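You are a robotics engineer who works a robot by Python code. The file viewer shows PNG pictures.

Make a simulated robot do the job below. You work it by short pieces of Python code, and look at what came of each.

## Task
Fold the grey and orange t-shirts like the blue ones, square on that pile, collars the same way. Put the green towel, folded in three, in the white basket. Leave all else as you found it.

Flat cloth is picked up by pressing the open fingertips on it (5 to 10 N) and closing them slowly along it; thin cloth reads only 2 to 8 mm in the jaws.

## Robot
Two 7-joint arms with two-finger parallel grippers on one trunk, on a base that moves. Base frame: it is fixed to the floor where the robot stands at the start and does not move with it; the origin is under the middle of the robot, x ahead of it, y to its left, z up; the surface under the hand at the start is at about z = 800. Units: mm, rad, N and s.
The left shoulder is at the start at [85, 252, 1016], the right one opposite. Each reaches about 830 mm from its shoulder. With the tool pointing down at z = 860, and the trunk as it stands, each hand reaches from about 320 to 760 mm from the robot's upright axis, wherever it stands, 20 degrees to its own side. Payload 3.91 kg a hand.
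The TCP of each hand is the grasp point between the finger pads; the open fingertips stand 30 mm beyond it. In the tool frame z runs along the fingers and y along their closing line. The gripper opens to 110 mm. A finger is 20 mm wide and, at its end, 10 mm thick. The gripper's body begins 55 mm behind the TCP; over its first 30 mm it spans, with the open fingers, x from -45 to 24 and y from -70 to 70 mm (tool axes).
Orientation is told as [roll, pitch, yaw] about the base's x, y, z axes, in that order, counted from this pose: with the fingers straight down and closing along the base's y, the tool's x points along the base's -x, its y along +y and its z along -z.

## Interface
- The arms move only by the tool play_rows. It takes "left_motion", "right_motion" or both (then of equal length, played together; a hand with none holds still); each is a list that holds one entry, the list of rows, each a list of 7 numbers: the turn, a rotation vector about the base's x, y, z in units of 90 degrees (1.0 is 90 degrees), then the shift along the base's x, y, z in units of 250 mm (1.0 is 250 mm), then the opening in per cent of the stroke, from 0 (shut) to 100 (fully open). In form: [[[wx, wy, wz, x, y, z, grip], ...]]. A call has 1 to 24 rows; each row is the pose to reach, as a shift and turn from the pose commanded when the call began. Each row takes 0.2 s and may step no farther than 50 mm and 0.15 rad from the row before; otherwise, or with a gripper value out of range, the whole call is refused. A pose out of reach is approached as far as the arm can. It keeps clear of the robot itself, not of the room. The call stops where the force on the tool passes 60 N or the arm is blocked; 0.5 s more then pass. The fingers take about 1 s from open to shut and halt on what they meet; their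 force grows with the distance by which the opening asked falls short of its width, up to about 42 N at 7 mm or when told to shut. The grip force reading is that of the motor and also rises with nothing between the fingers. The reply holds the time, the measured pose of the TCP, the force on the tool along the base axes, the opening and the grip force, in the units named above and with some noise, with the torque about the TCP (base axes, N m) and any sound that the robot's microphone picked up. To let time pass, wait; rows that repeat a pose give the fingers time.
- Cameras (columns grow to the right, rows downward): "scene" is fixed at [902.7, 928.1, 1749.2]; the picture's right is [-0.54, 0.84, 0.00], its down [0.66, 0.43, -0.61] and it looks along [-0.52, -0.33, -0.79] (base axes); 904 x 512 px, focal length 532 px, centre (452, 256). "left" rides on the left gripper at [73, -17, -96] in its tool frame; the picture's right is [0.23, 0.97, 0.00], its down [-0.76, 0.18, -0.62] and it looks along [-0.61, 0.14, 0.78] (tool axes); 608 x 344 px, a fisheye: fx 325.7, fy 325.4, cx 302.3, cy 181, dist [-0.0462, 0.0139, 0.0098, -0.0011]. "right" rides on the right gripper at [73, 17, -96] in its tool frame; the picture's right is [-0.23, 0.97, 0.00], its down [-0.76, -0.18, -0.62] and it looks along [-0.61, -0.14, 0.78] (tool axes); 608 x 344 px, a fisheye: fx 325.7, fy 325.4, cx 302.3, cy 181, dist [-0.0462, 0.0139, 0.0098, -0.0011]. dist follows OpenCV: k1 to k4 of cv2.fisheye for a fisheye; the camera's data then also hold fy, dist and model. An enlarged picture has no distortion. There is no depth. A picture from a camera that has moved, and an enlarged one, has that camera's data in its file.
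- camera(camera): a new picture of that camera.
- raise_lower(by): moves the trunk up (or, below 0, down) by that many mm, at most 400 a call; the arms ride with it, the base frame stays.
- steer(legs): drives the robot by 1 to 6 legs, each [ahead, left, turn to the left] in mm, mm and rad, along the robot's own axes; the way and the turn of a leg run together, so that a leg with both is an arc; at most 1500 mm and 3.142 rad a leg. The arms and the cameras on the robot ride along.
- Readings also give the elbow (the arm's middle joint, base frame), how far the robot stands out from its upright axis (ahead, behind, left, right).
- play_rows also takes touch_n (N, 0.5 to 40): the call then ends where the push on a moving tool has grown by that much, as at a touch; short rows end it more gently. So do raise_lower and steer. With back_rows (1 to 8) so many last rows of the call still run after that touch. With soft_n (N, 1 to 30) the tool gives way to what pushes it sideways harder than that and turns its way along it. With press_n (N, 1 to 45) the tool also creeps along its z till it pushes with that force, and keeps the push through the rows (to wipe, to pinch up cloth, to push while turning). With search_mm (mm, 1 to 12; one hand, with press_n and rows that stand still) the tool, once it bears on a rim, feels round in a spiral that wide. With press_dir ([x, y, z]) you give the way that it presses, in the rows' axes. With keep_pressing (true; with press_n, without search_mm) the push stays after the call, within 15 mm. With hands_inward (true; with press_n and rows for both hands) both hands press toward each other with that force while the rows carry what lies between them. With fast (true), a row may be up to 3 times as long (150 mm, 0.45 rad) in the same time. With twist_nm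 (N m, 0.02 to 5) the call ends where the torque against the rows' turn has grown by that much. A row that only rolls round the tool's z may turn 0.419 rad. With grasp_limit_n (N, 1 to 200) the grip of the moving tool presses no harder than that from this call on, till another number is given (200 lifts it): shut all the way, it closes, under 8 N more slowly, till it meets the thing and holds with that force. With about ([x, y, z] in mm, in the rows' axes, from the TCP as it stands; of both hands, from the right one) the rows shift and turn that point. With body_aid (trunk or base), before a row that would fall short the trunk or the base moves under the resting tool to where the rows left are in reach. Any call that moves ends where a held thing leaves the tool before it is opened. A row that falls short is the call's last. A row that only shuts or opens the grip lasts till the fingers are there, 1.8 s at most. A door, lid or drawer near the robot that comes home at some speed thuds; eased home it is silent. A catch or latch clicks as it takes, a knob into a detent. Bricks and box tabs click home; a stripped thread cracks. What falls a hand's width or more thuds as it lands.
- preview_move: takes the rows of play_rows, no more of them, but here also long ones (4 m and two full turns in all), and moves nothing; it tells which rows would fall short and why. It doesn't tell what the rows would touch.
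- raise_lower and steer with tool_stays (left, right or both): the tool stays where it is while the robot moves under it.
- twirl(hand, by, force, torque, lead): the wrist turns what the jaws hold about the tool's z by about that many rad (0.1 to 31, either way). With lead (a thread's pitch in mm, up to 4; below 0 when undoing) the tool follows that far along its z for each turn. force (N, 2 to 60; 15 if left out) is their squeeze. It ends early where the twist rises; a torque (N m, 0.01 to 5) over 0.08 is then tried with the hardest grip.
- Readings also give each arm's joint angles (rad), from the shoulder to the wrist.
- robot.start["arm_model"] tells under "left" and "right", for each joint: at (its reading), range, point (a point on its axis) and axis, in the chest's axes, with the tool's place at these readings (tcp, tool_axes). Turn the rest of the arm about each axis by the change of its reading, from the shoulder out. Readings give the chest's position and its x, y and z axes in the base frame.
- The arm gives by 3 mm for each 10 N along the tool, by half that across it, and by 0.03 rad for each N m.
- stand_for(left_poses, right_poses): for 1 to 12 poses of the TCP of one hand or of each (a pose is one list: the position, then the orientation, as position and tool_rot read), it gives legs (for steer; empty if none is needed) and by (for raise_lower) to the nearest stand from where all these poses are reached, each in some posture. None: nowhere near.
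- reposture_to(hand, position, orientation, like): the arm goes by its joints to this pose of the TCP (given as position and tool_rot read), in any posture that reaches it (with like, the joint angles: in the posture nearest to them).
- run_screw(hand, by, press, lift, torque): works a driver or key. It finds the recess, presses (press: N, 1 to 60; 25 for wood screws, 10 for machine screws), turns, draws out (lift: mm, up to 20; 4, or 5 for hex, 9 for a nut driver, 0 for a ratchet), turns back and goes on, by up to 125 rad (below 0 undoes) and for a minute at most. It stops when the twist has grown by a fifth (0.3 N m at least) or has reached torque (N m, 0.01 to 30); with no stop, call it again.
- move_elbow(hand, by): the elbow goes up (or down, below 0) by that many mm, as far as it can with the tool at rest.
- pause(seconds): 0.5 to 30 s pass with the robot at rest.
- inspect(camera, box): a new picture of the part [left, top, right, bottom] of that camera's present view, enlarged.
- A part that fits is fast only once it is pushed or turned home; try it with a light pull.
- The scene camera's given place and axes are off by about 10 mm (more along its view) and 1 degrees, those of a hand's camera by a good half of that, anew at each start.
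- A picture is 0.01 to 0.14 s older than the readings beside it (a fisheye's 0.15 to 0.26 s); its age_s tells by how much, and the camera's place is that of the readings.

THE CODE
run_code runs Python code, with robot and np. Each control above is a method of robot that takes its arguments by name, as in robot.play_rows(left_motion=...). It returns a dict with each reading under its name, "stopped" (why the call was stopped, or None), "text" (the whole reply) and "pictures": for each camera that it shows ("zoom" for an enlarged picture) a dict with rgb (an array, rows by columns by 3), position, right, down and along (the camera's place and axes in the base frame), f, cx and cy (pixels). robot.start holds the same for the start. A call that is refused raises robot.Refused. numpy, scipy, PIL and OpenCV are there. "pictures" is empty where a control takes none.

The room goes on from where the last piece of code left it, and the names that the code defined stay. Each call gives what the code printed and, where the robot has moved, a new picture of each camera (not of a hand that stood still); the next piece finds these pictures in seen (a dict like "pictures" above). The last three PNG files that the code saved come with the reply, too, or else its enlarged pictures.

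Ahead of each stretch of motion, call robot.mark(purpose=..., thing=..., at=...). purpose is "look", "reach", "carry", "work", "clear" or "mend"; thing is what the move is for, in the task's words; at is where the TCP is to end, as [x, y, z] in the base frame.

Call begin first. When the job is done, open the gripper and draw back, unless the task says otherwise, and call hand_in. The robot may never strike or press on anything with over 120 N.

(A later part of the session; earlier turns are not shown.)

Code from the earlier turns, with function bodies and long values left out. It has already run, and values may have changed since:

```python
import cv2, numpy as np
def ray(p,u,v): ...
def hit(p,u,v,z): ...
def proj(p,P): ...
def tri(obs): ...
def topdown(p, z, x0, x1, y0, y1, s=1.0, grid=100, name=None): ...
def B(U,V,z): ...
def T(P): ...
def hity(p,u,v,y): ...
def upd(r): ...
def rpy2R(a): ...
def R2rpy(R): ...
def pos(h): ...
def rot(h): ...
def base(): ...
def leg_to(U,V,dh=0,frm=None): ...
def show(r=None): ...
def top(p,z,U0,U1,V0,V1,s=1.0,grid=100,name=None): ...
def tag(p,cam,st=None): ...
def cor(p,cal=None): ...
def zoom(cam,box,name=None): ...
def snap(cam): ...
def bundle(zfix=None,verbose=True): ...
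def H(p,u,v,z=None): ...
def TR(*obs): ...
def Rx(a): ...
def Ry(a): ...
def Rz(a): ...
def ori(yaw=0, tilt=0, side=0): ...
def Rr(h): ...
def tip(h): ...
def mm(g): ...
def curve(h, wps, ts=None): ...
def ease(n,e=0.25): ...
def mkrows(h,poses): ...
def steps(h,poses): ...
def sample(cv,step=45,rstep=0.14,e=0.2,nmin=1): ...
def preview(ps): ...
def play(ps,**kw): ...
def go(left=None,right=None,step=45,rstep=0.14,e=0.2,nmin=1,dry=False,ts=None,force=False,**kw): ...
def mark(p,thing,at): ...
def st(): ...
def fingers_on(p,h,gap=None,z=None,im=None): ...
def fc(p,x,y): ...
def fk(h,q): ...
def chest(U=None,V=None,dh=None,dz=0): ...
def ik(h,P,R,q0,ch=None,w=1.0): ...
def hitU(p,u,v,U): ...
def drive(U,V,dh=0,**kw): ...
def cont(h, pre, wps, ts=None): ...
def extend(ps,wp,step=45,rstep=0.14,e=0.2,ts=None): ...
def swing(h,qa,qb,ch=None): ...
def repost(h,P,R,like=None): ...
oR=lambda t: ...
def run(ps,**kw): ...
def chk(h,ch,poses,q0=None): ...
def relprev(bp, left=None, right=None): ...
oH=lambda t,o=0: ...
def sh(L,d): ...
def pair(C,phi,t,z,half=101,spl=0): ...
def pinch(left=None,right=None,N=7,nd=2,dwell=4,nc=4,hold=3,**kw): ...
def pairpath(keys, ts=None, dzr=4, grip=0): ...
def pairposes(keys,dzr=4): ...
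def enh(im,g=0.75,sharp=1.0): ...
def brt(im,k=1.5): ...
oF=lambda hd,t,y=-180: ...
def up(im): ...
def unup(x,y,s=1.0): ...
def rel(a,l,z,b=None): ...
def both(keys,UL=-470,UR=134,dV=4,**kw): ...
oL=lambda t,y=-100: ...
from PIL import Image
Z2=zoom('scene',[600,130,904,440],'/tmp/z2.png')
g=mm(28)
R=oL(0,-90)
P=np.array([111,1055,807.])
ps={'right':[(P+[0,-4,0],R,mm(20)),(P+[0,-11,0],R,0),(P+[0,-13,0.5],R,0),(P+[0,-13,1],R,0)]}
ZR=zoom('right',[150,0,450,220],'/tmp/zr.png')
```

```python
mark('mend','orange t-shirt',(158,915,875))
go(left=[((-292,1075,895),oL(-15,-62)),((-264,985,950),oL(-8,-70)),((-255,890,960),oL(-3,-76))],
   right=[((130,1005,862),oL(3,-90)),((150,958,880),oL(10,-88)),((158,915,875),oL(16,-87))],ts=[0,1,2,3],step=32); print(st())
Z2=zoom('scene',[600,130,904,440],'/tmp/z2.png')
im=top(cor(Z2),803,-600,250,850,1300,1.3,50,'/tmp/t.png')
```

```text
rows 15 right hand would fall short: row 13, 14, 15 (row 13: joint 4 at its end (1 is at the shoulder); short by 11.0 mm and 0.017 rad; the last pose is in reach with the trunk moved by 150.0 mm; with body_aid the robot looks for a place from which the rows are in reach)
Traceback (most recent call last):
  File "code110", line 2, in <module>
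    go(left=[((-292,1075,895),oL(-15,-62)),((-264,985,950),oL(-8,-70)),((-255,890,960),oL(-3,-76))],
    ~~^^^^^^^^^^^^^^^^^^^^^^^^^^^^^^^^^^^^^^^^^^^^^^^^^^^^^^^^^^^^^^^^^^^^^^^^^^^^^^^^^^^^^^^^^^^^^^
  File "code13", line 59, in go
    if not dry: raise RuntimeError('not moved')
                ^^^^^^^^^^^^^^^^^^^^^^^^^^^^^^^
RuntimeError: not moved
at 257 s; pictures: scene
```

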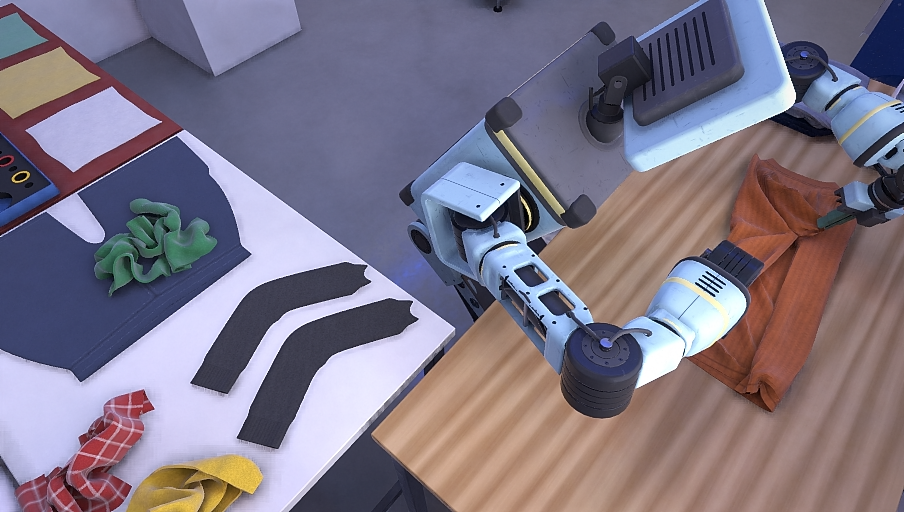

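```python
go(left=[((-292,1075,895),oL(-15,-62)),((-264,985,950),oL(-8,-70)),((-255,890,960),oL(-5,-76))],
   right=[((130,1005,862),oL(0,-90)),((150,958,880),oL(0,-88)),((158,915,875),oL(0,-87))],ts=[0,1,2,3],step=32); print(st())
Z2=zoom('scene',[600,130,904,440],'/tmp/z2.png')
im=top(cor(Z2),803,-600,250,850,1300,1.3,50,'/tmp/t.png')
```

```text
NOTE ["left joints allow a turn about the tool's z of: [2.967, -3.142]", "right joints allow a turn about the tool's z of: [2.967, -3.142]"]
left tip [-255.   889.9  959.4] z [0.0, -0.09, -1.0] y [-0.25, 0.97, -0.08] F [-0.2 -0.   0.3] gap 2.5 gf 16.7 q [2.7, 1.24, -1.5, 2.4, 2.2, -1.84, -0.07] elb [-524.  787. 1088.]
right tip [157.7 915.1 875.8] z [-0.0, 0.0, -1.0] y [-0.06, 1.0, 0.0] F [ 0.4 -0.3 -0.6] gap 2.5 gf 41.7 q [2.54, 0.66, -1.62, 2.41, -1.25, 1.47, 0.1] elb [ 464.  935. 1117.]
base [ 30.7 588.5   0.1] chest [  32.5  654.  1029.4] t 260.6 trunk [-278.0, 236.0]
None
at 261 s; pictures: scene, right, left, z2.png, t.png
```

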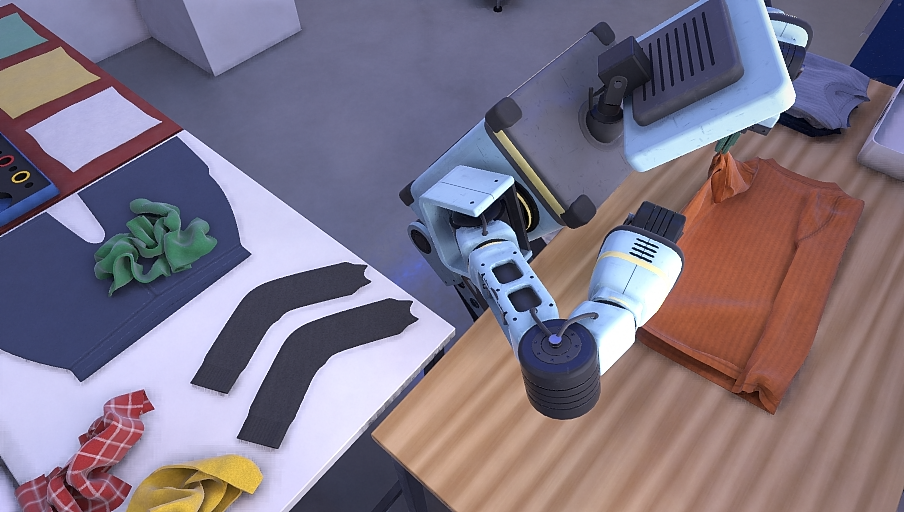

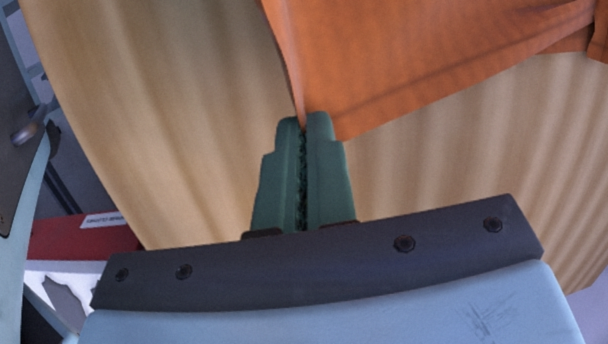

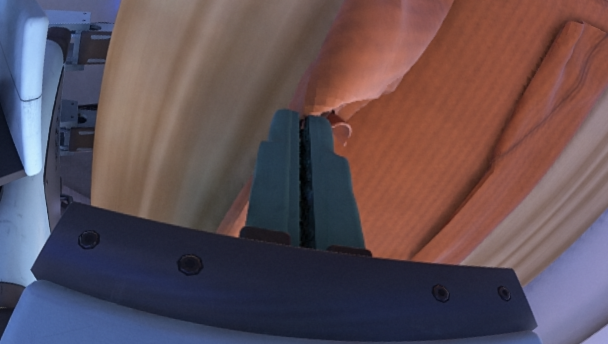

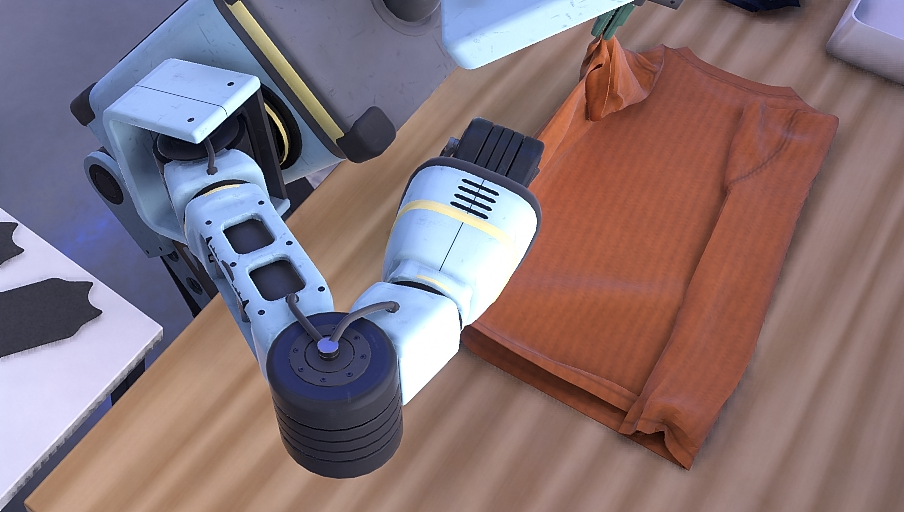

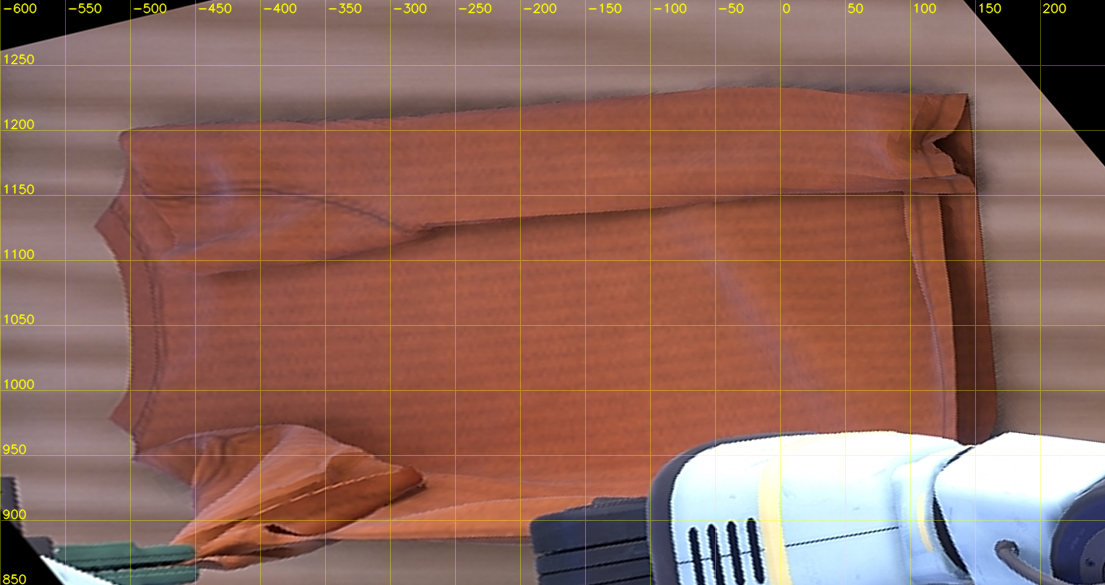

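```python
Z=zoom('scene',[680,130,820,230],'/tmp/z1.png')
ZL=zoom('left',[150,0,500,200],'/tmp/zl.png')
Zh=zoom('scene',[630,310,790,420],'/tmp/zh.png')
```

```text
at 261 s; pictures: z1.png, zl.png, zh.png
```

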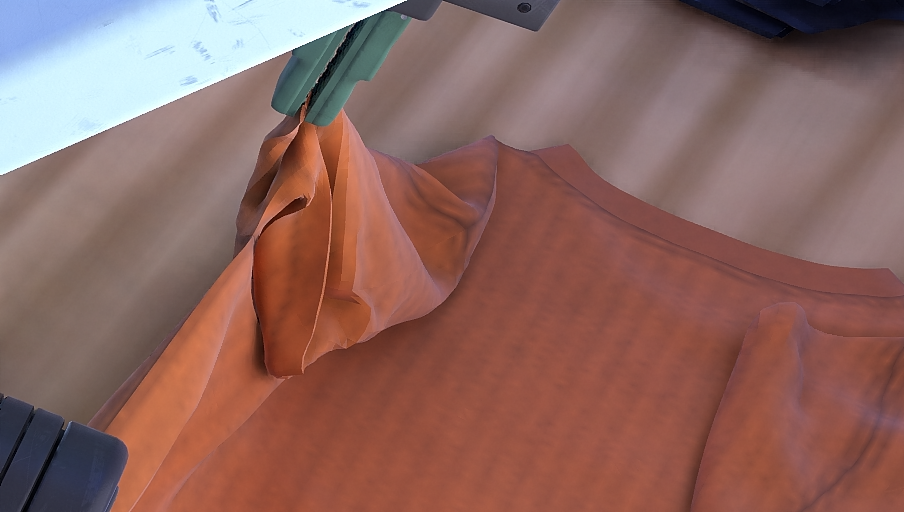

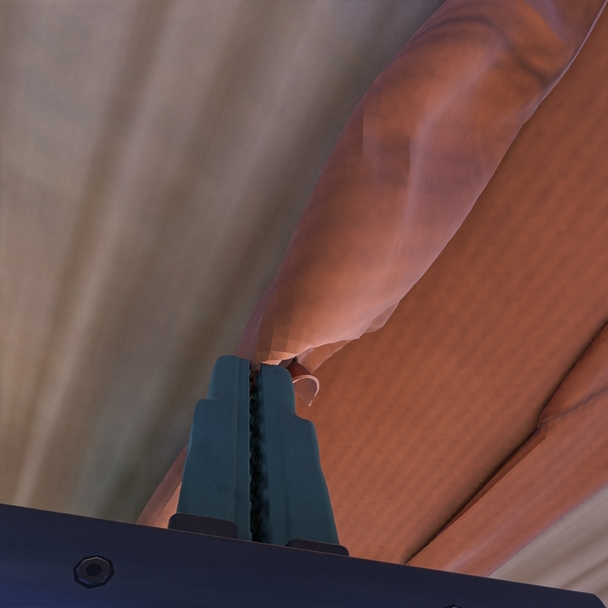

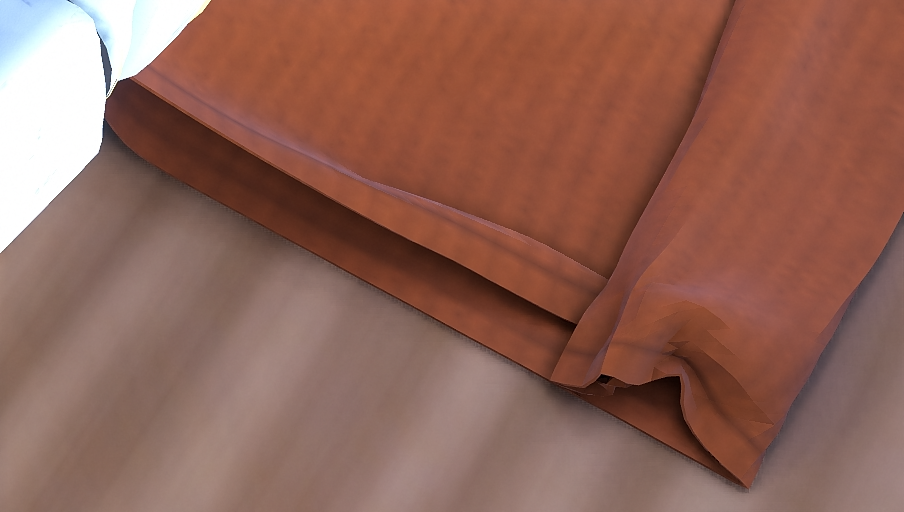

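```python
mark('work','orange t-shirt',(147,1035,824))
go(left=[((-256,962,955),oL(-8,-78)),((-246,1040,905),oL(-18,-82)),((-232,1083,838),oL(-28,-85))],
   right=[((156,960,878),oL(-8,-87)),((151,1005,858),oL(-20,-86)),((147,1034,825),oL(-32,-86))],ts=[0,1,2,3],step=28); print(st())
Z2=zoom('scene',[600,130,904,440],'/tmp/z2.png')
im=top(cor(Z2),803,-600,250,850,1300,1.3,50,'/tmp/t.png')
Rc=snap('right'); top(cor(Rc),806,-100,250,900,1280,2.0,25,'/tmp/tr.png');
```

```text
NOTE ["left joints allow a turn about the tool's z of: [2.269, -4.014]", "right joints allow a turn about the tool's z of: [4.014, -2.618]"]
left tip [-232.4 1083.6  838.7] z [0.0, -0.47, -0.88] y [-0.08, 0.88, -0.47] F [-0.6 -0.1  0.5] gap 2.5 gf 15.9 q [2.33, 0.71, -1.77, 1.46, 2.03, -1.85, -0.73] elb [-416.  939. 1055.]
right tip [ 146.4 1034.   824.4] z [-0.0, -0.53, -0.85] y [-0.07, 0.85, -0.53] F [ 1.2 -0.5 -0.4] gap 2.5 gf 42.3 q [2.25, 0.46, -1.7, 1.56, -1.0, 1.73, -0.53] elb [ 404.  982. 1038.]
base [ 30.6 588.5   0.1] chest [  32.4  654.1 1029.7] t 264.6 trunk [-278.0, 236.0]
None
at 265 s; pictures: scene, right, left, z2.png, t.png, tr.png
```

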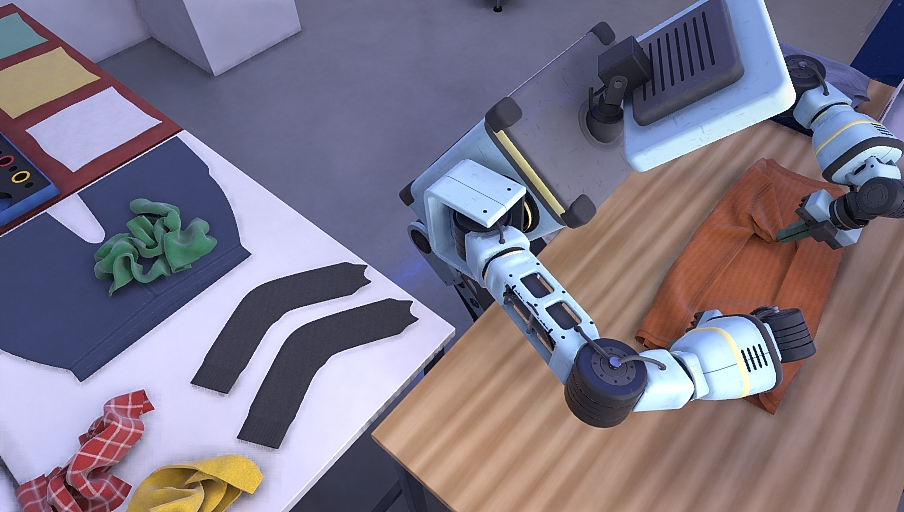

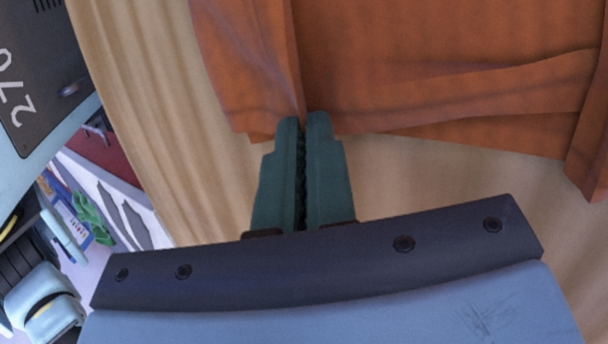

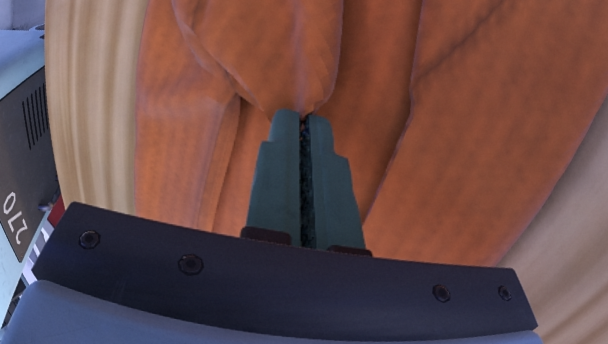

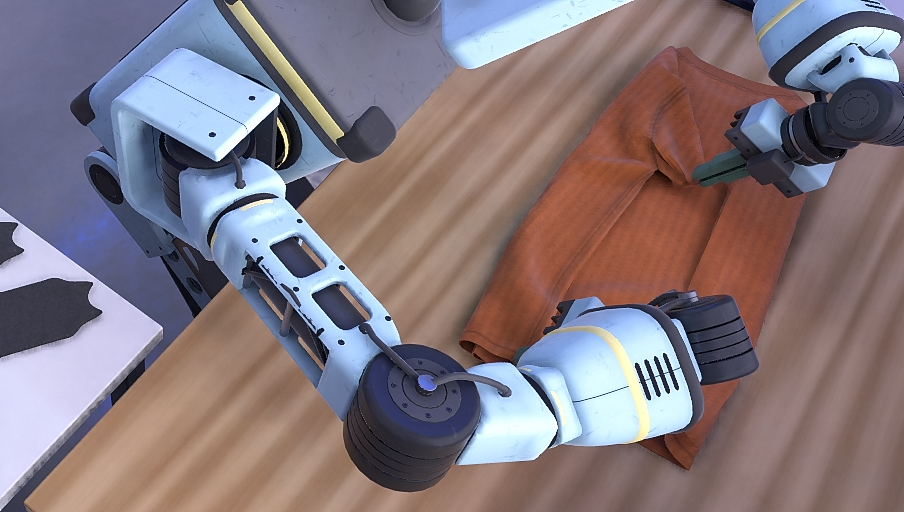

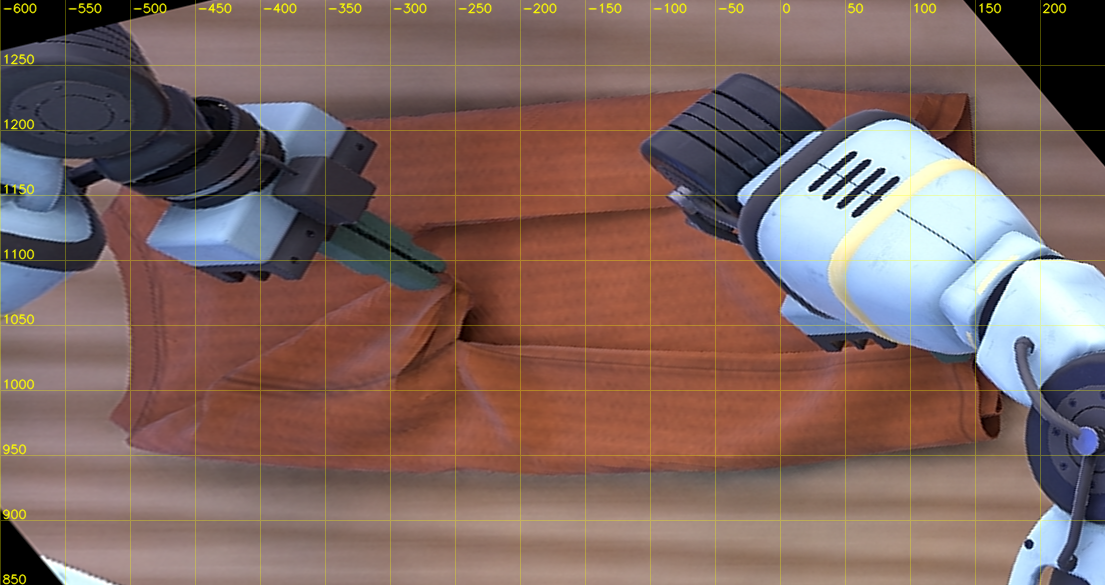

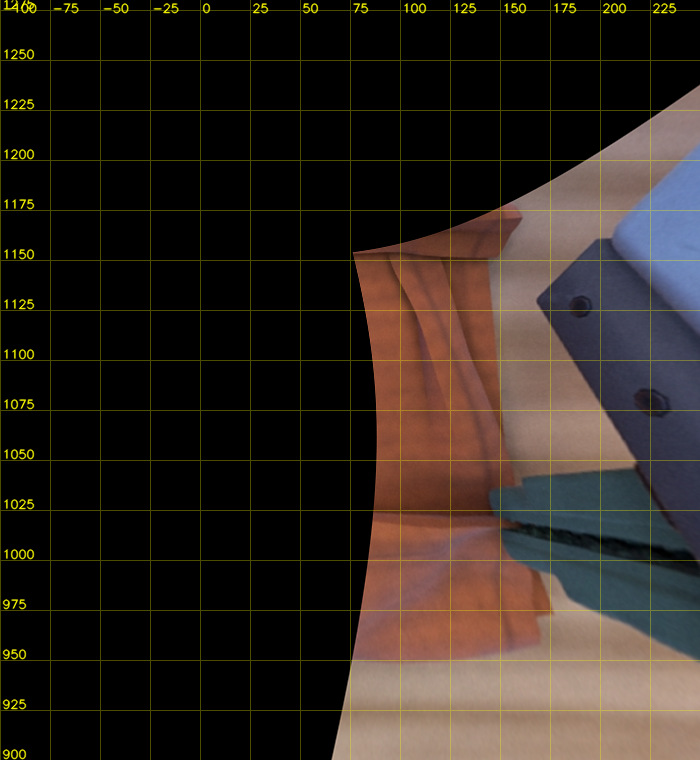

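```python
mark('work','orange t-shirt',(-232,1097,824))
go(left=[((-233,1097,823),oL(-28,-85))],right=[((151,1047,816),oL(-32,-86))],nmin=3,step=12)
mark('clear','orange t-shirt',(-150,1150,920))
ps={'left':[((-233,1098,825),oL(-28,-85),mm(18)),((-232,1106,832),oL(-27,-85),mm(22)),((-228,1121,852),oL(-24,-87),mm(24))],
    'right':[((151,1048,818),oL(-32,-86),mm(18)),((151,1057,825),oL(-31,-86),mm(22)),((153,1072,844),oL(-28,-88),mm(24))]}
ps={h:[(np.array(p,float),R,g) for p,R,g in v] for h,v in ps.items()}
ps=extend(ps,dict(left=[((-130,1165,915),Rx(0)@ori(-130),mm(32)),((110,1200,890),oH(0,8),mm(38))],right=[((165,1050,905),Rx(-10)@ori(-130),mm(32)),((160,990,880),oH(0,0),mm(38))]),ts=[0,1,2])
print(preview(ps))
```

```text
NOTE ["left joints allow a turn about the tool's z of: [2.269, -4.014]", "right joints allow a turn about the tool's z of: [4.014, -2.443]"]
every row is in reach
at 267 s; pictures: scene, right, left
```

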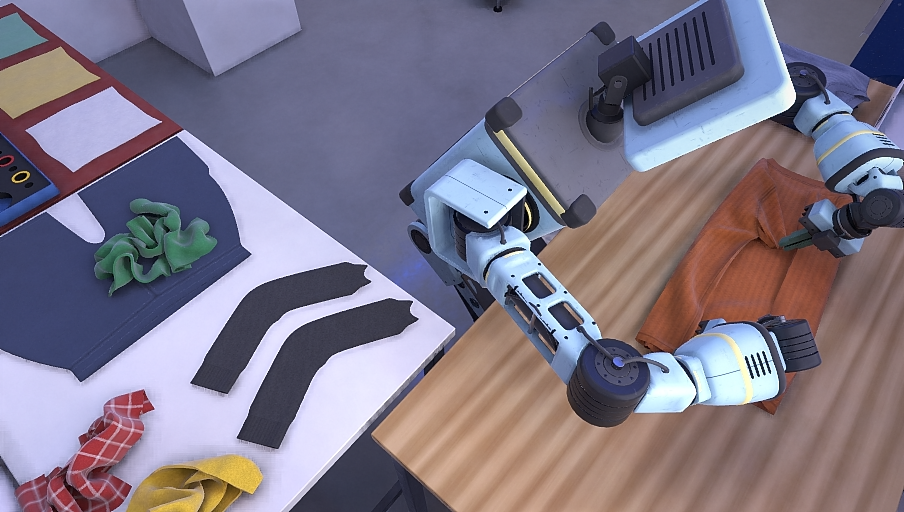

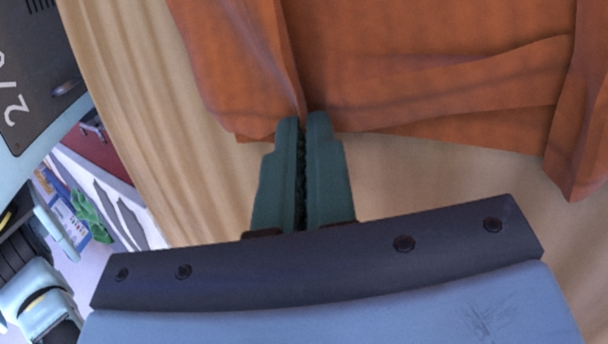

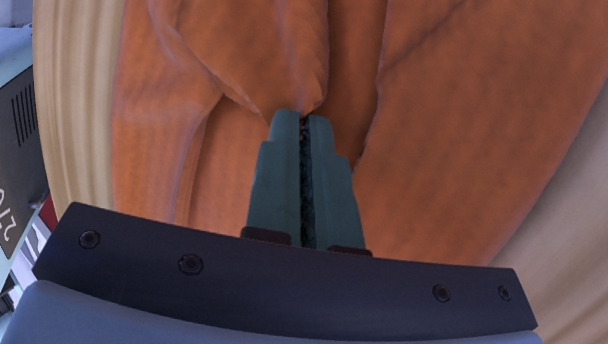

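```python
Z=zoom('scene',[690,140,830,260],'/tmp/z1.png')
Z2=zoom('scene',[600,130,904,440])
im=top(cor(Z2),803,-600,250,850,1300,1.3,50,'/tmp/t.png')
```

```text
at 267 s; pictures: z1.png, t.png
```

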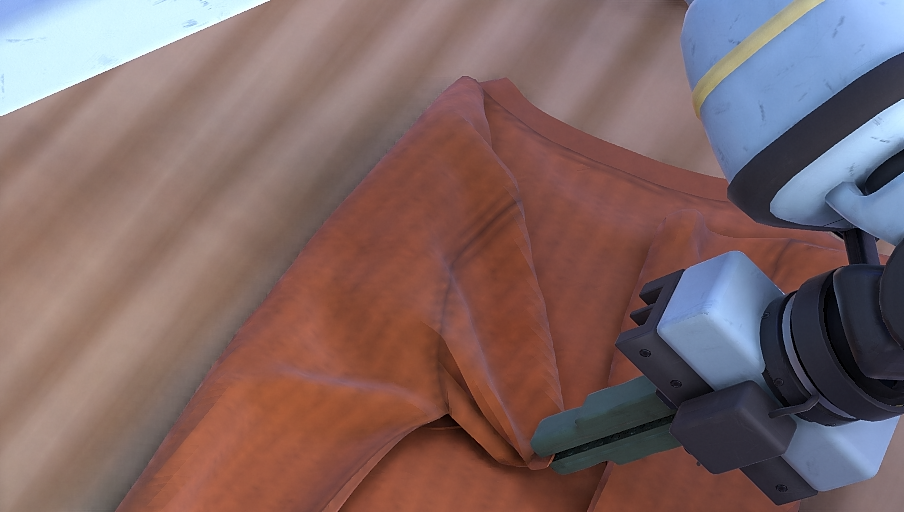

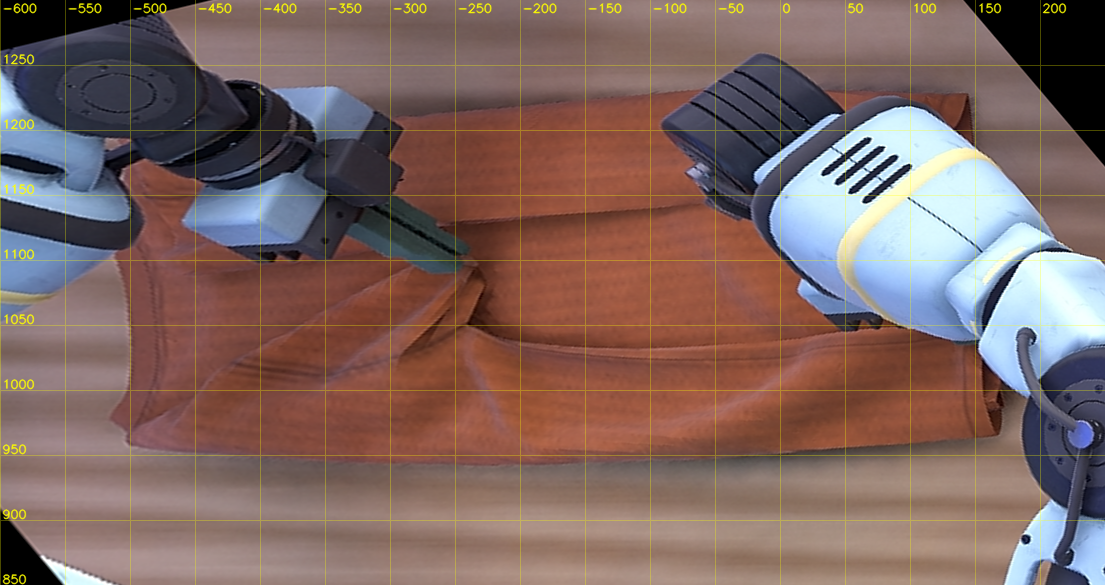

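```python
print(H(Z,520,203,815),H(Z,488,140,812),H(Z,540,280,818))
mark('clear','orange t-shirt',(-400,1020,860))
ps={'left':[((-233,1098,825),oL(-28,-85),mm(18)),((-232,1106,832),oL(-27,-85),mm(22)),((-232,1118,852),oL(-24,-84),mm(24))],
    'right':[((151,1048,818),oL(-32,-86),mm(18)),((151,1057,825),oL(-31,-86),mm(22)),((153,1072,844),oL(-28,-88),mm(24))]}
ps={h:[(np.array(p,float),R,g) for p,R,g in v] for h,v in ps.items()}
ps=extend(ps,dict(left=[((-310,1080,890),oL(-12,-70),mm(28)),((-410,1014,858),oL(0,-57),mm(30))],right=[((165,1050,895),Rx(-10)@ori(-130),mm(32)),((160,990,870),oH(0,0),mm(38))]),ts=[0,1,2])
run(ps); print(st())
ZL=zoom('left',[180,10,420,210]); Image.fromarray(fingers_on(ZL,'left',z=810)).save('/tmp/zl.png')
Z=zoom('scene',[690,140,830,260],'/tmp/z1.png')
```

```text
[-402.4 1023.2  815. ] [-444.4  990.6  812. ] [-347.9 1052.9  818. ]
NOTE ["left joints allow a turn about the tool's z of: [2.443, -3.316]", "right joints allow a turn about the tool's z of: [1.571, -4.538]"]
left tip [-409.6 1013.6  858.4] z [-0.0, -0.0, -1.0] y [-0.54, 0.84, 0.0] F [-0.1 -0.2  0.4] gap 29.9 gf 0.0 q [2.48, 1.44, -1.71, 2.0, 1.67, -1.7, -0.44] elb [-546.  741. 1036.]
right tip [160.5 989.8 870.3] z [-0.01, 0.0, -1.0] y [1.0, 0.04, -0.0] F [ 1.  -0.3 -0.1] gap 36.7 gf 0.0 q [2.64, 0.64, -1.84, 2.19, -1.26, 1.38, 1.43] elb [ 460.  929. 1139.]
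base [ 30.7 588.5   0.1] chest [  32.5  654.1 1030.1] t 271.0 trunk [-278.0, 236.0]
None
at 271 s; pictures: scene, right, left, zl.png, z1.png
```

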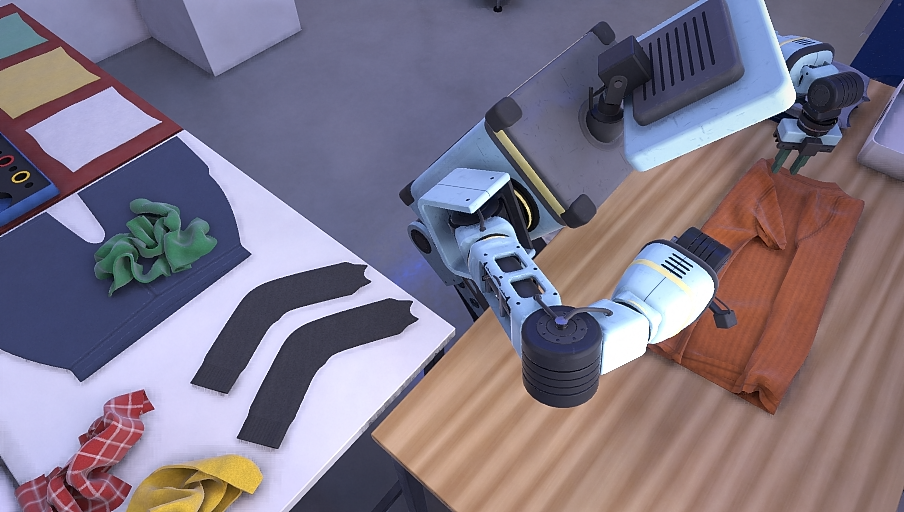

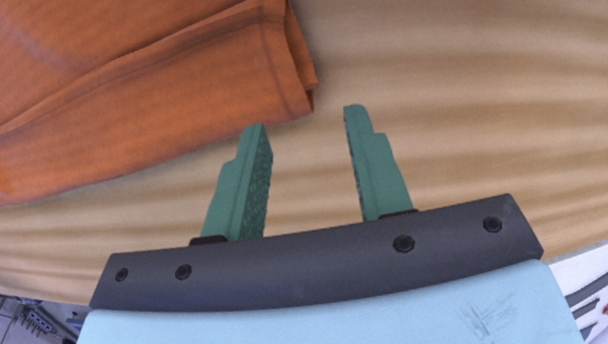

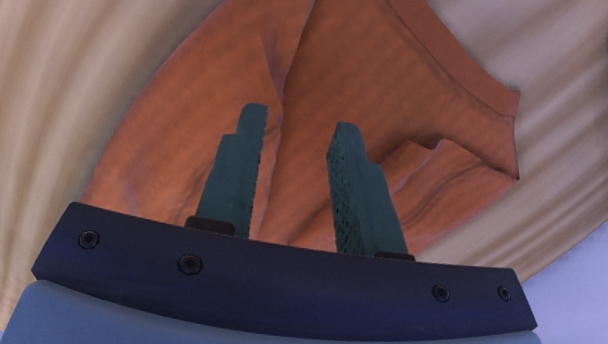

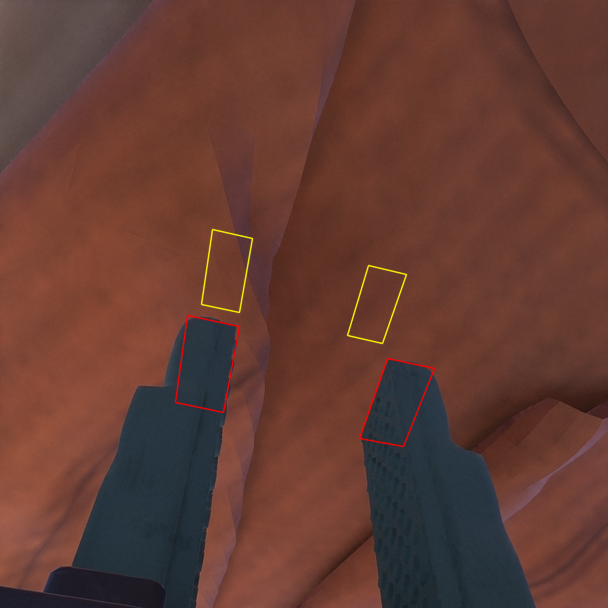

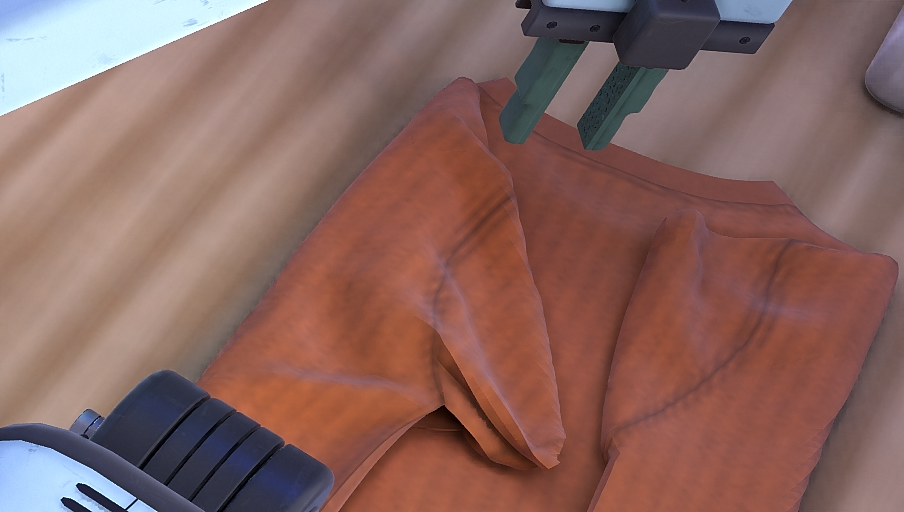

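```python
print(H(ZL,270,290,815),H(ZL,300,190,812),H(ZL,250,450,818))
mark('mend','orange t-shirt shoulder',(-404,1004,806))
R=oL(0,-57); g=mm(30)
ps={'left':[(np.array(p,float),R,g) for p in [(-406,1007,835),(-404,1004,815),(-404,1004,806),(-404,1004,806)]]}
r=play(ps); print(st())
ZL=zoom('left',[180,10,420,210],'/tmp/zl.png')
Z=zoom('scene',[730,150,810,220],'/tmp/z1.png')
```

```text
[-405.2 1006.5  815. ] [-426.8  995.2  812. ] [-367.  1035.6  818. ]
NOTE ["left joints allow a turn about the tool's z of: [2.443, -3.316]"]
left tip [-404.5 1004.2  806.1] z [-0.0, -0.0, -1.0] y [-0.54, 0.84, 0.0] F [-0.3 -0.   1.1] gap 29.9 gf 0.0 q [2.37, 1.47, -1.75, 2.06, 1.59, -1.58, -0.42] elb [-548.  732. 1025.]
right tip [160.1 990.1 870.3] z [-0.01, 0.0, -1.0] y [1.0, 0.04, -0.0] F [ 1.1 -0.5 -0.2] gap 36.7 gf 0.0 q [2.64, 0.64, -1.84, 2.18, -1.26, 1.38, 1.43] elb [ 460.  929. 1138.]
base [ 30.7 588.5   0.1] chest [  32.5  654.  1030.1] t 272.1 trunk [-278.0, 236.0]
None
at 272 s; pictures: scene, left, zl.png, z1.png
```

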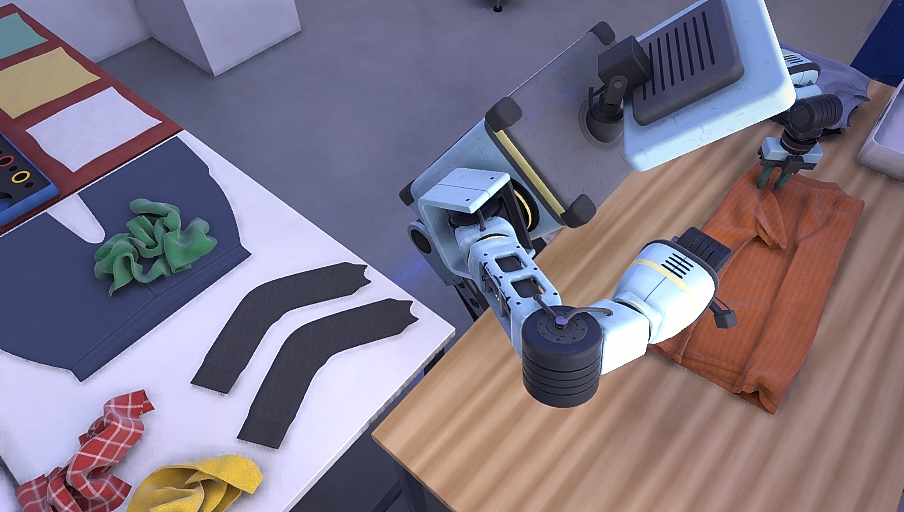

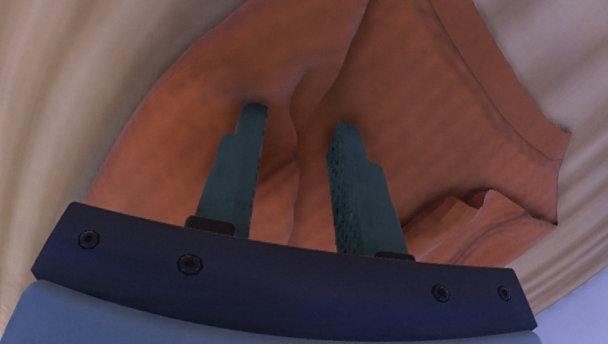

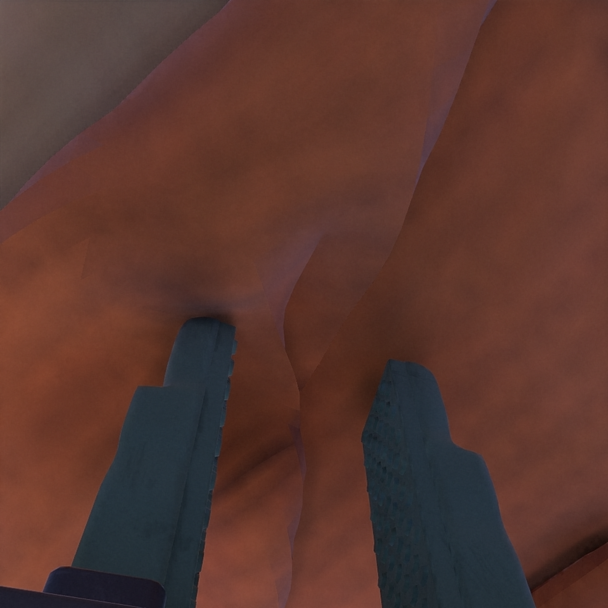

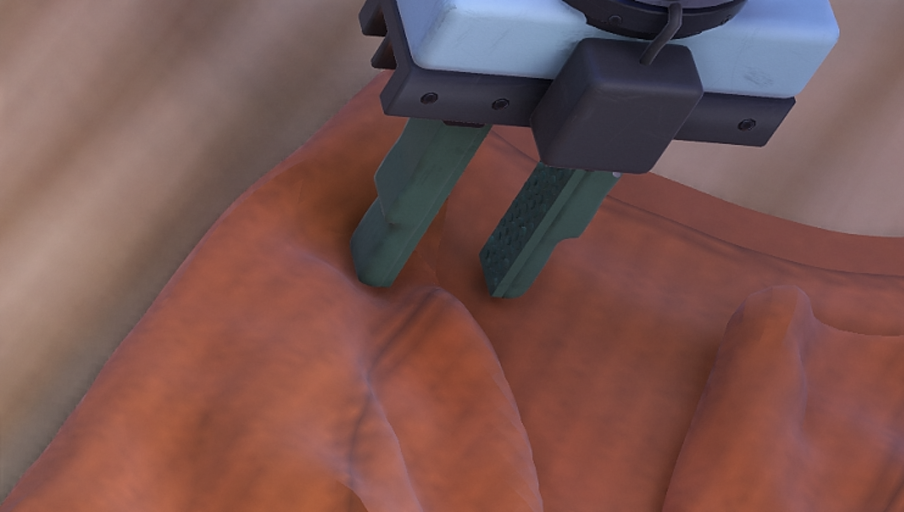

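```python
R=oL(0,-57); P=np.array([-404,1004,804.]); d=np.array([0.54,-0.84,0])
ps={'left':[(P+4*d,R,mm(21)),(P+12*d,R,0),(P+14*d+[0,0,.5],R,0),(P+14*d+[0,0,1],R,0)]}
play(ps); print(st())
go(left=[((-402,986,828),oL(0,-58)),((-420,968,838),oL(0,-64))],step=15); print(st())
Z=zoom('scene',[690,140,830,260],'/tmp/z1.png')
```

```text
NOTE ["left joints allow a turn about the tool's z of: [2.618, -3.316]"]
left tip [-396.   992.7  805.6] z [0.0, 0.0, -1.0] y [-0.55, 0.84, 0.0] F [-0.9  0.7  1.9] gap 1.8 gf 42.3 q [2.37, 1.5, -1.75, 2.12, 1.59, -1.57, -0.37] elb [-549.  723. 1024.]
right tip [160.1 990.1 870.3] z [-0.01, 0.0, -1.0] y [1.0, 0.04, -0.0] F [ 0.8 -0.3 -0.1] gap 36.7 gf 0.1 q [2.64, 0.64, -1.84, 2.18, -1.26, 1.38, 1.43] elb [ 460.  929. 1138.]
base [ 30.6 588.5   0.1] chest [  32.5  654.  1030.1] t 273.0 trunk [-278.0, 236.0]
None
NOTE ["left joints allow a turn about the tool's z of: [2.443, -3.491]"]
left tip [-420.1  967.3  837.8] z [-0.0, 0.0, -1.0] y [-0.44, 0.9, 0.0] F [0.4 0.1 0.2] gap 1.8 gf 41.7 q [2.41, 1.6, -1.67, 2.14, 1.64, -1.68, -0.57] elb [-553.  690. 1021.]
right tip [160.1 990.2 870.3] z [-0.01, 0.0, -1.0] y [1.0, 0.04, -0.0] F [ 1.  -0.5 -0.1] gap 36.7 gf 0.0 q [2.64, 0.64, -1.84, 2.18, -1.26, 1.38, 1.43] elb [ 460.  928. 1138.]
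base [ 30.7 588.5   0.1] chest [  32.5  654.1 1030.1] t 274.4 trunk [-278.0, 236.0]
None
at 275 s; pictures: scene, left, z1.png
```

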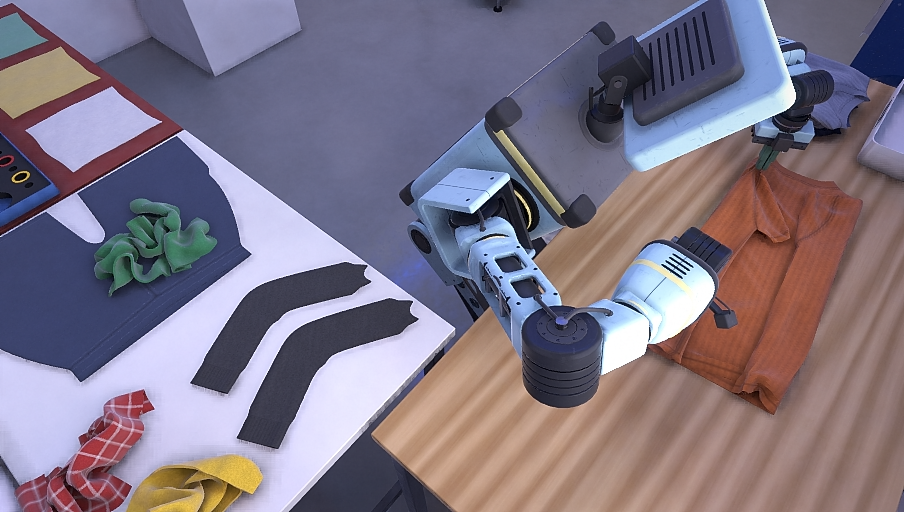

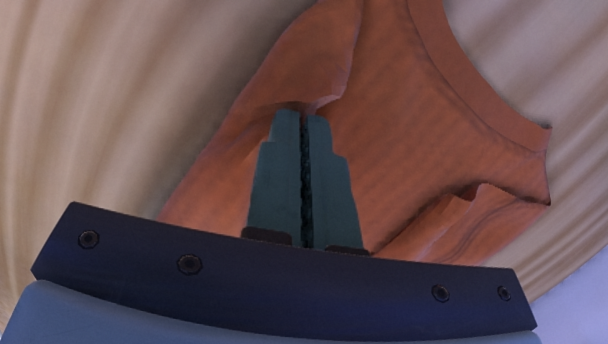

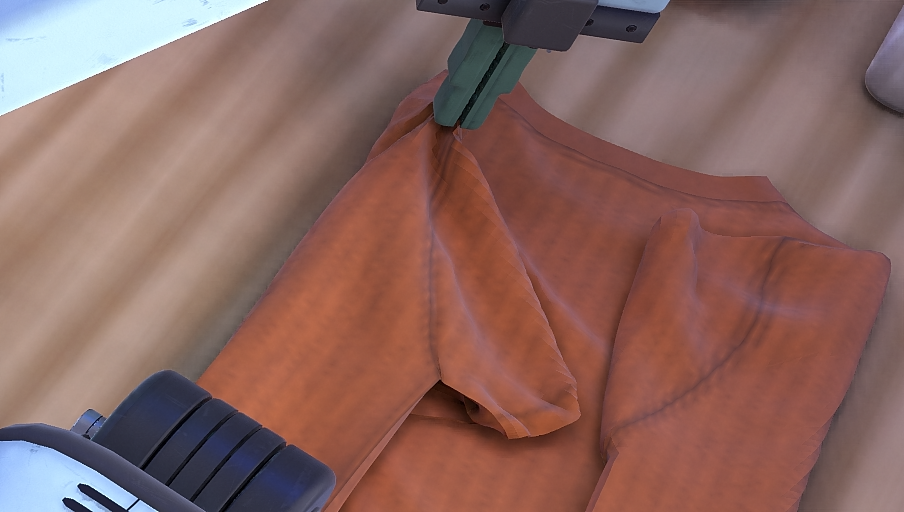

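```python
Lc=snap('left'); top(cor(Lc),806,-580,-300,870,1230,2.4,25,'/tmp/tl.png')
Z2=zoom('scene',[600,130,904,440])
im=top(cor(Z2),803,-600,250,850,1300,1.3,50,'/tmp/t.png')
```

```text
at 275 s; pictures: tl.png, t.png
```

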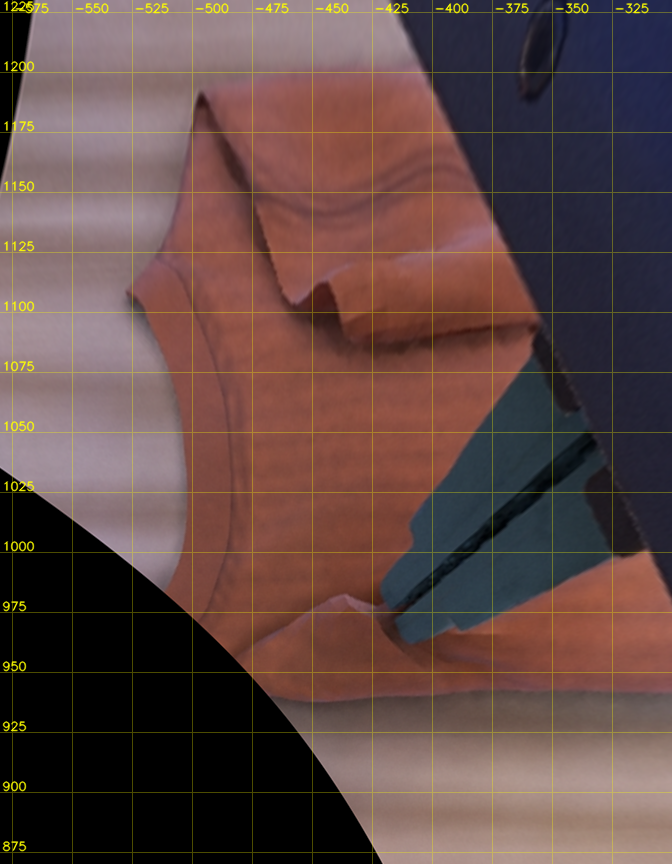

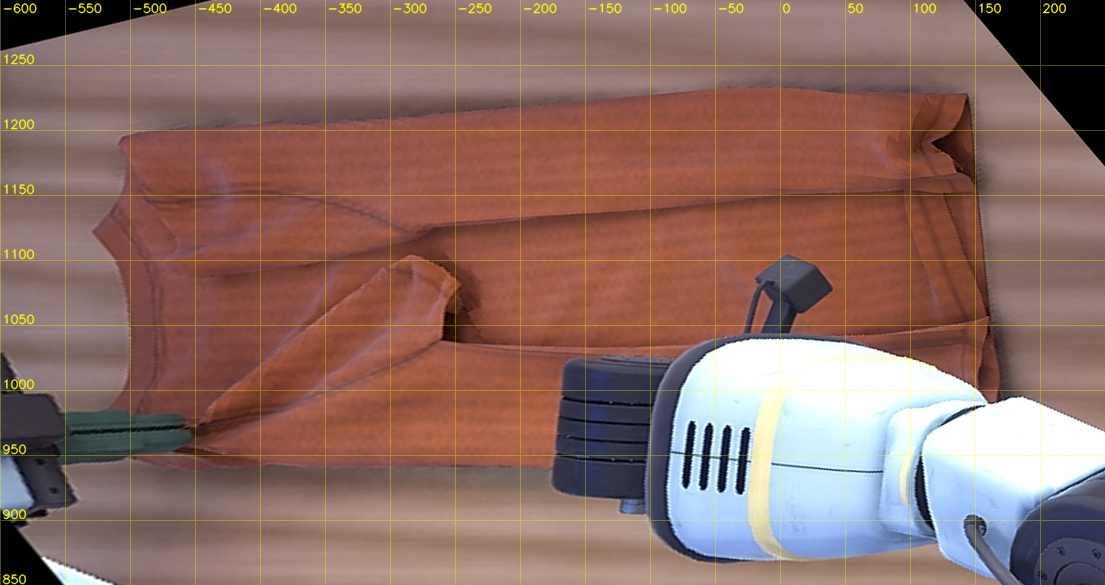

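```python
go(left=[((-432,938,848),oL(0,-72)),((-440,945,836),oL(-4,-76)),((-442,962,817),oL(-10,-78))],step=14); print(st())
Lc=snap('left'); top(cor(Lc),806,-580,-300,870,1230,2.4,25,'/tmp/tl.png')
Z=zoom('scene',[690,140,830,260],'/tmp/z1.png')
Z2=zoom('scene',[600,130,904,440])
im=top(cor(Z2),803,-600,250,850,1300,1.3,50,'/tmp/t.png')
```

```text
NOTE ["left joints allow a turn about the tool's z of: [2.094, -3.84]"]
left tip [-441.9  962.2  816.4] z [0.0, -0.18, -0.98] y [-0.2, 0.96, -0.17] F [ 0.2 -0.3  1.1] gap 1.8 gf 41.8 q [2.44, 1.53, -1.79, 1.99, 1.68, -1.76, -0.9] elb [-551.  713. 1022.]
right tip [160.  990.1 870.3] z [-0.01, 0.0, -1.0] y [1.0, 0.04, -0.0] F [ 0.9 -0.5 -0.1] gap 36.7 gf 0.1 q [2.64, 0.64, -1.84, 2.18, -1.25, 1.38, 1.43] elb [ 460.  928. 1138.]
base [ 30.7 588.5   0.1] chest [  32.4  654.1 1029.3] t 276.7 trunk [-278.0, 236.0]
None
at 277 s; pictures: scene, left, tl.png, z1.png, t.png
```

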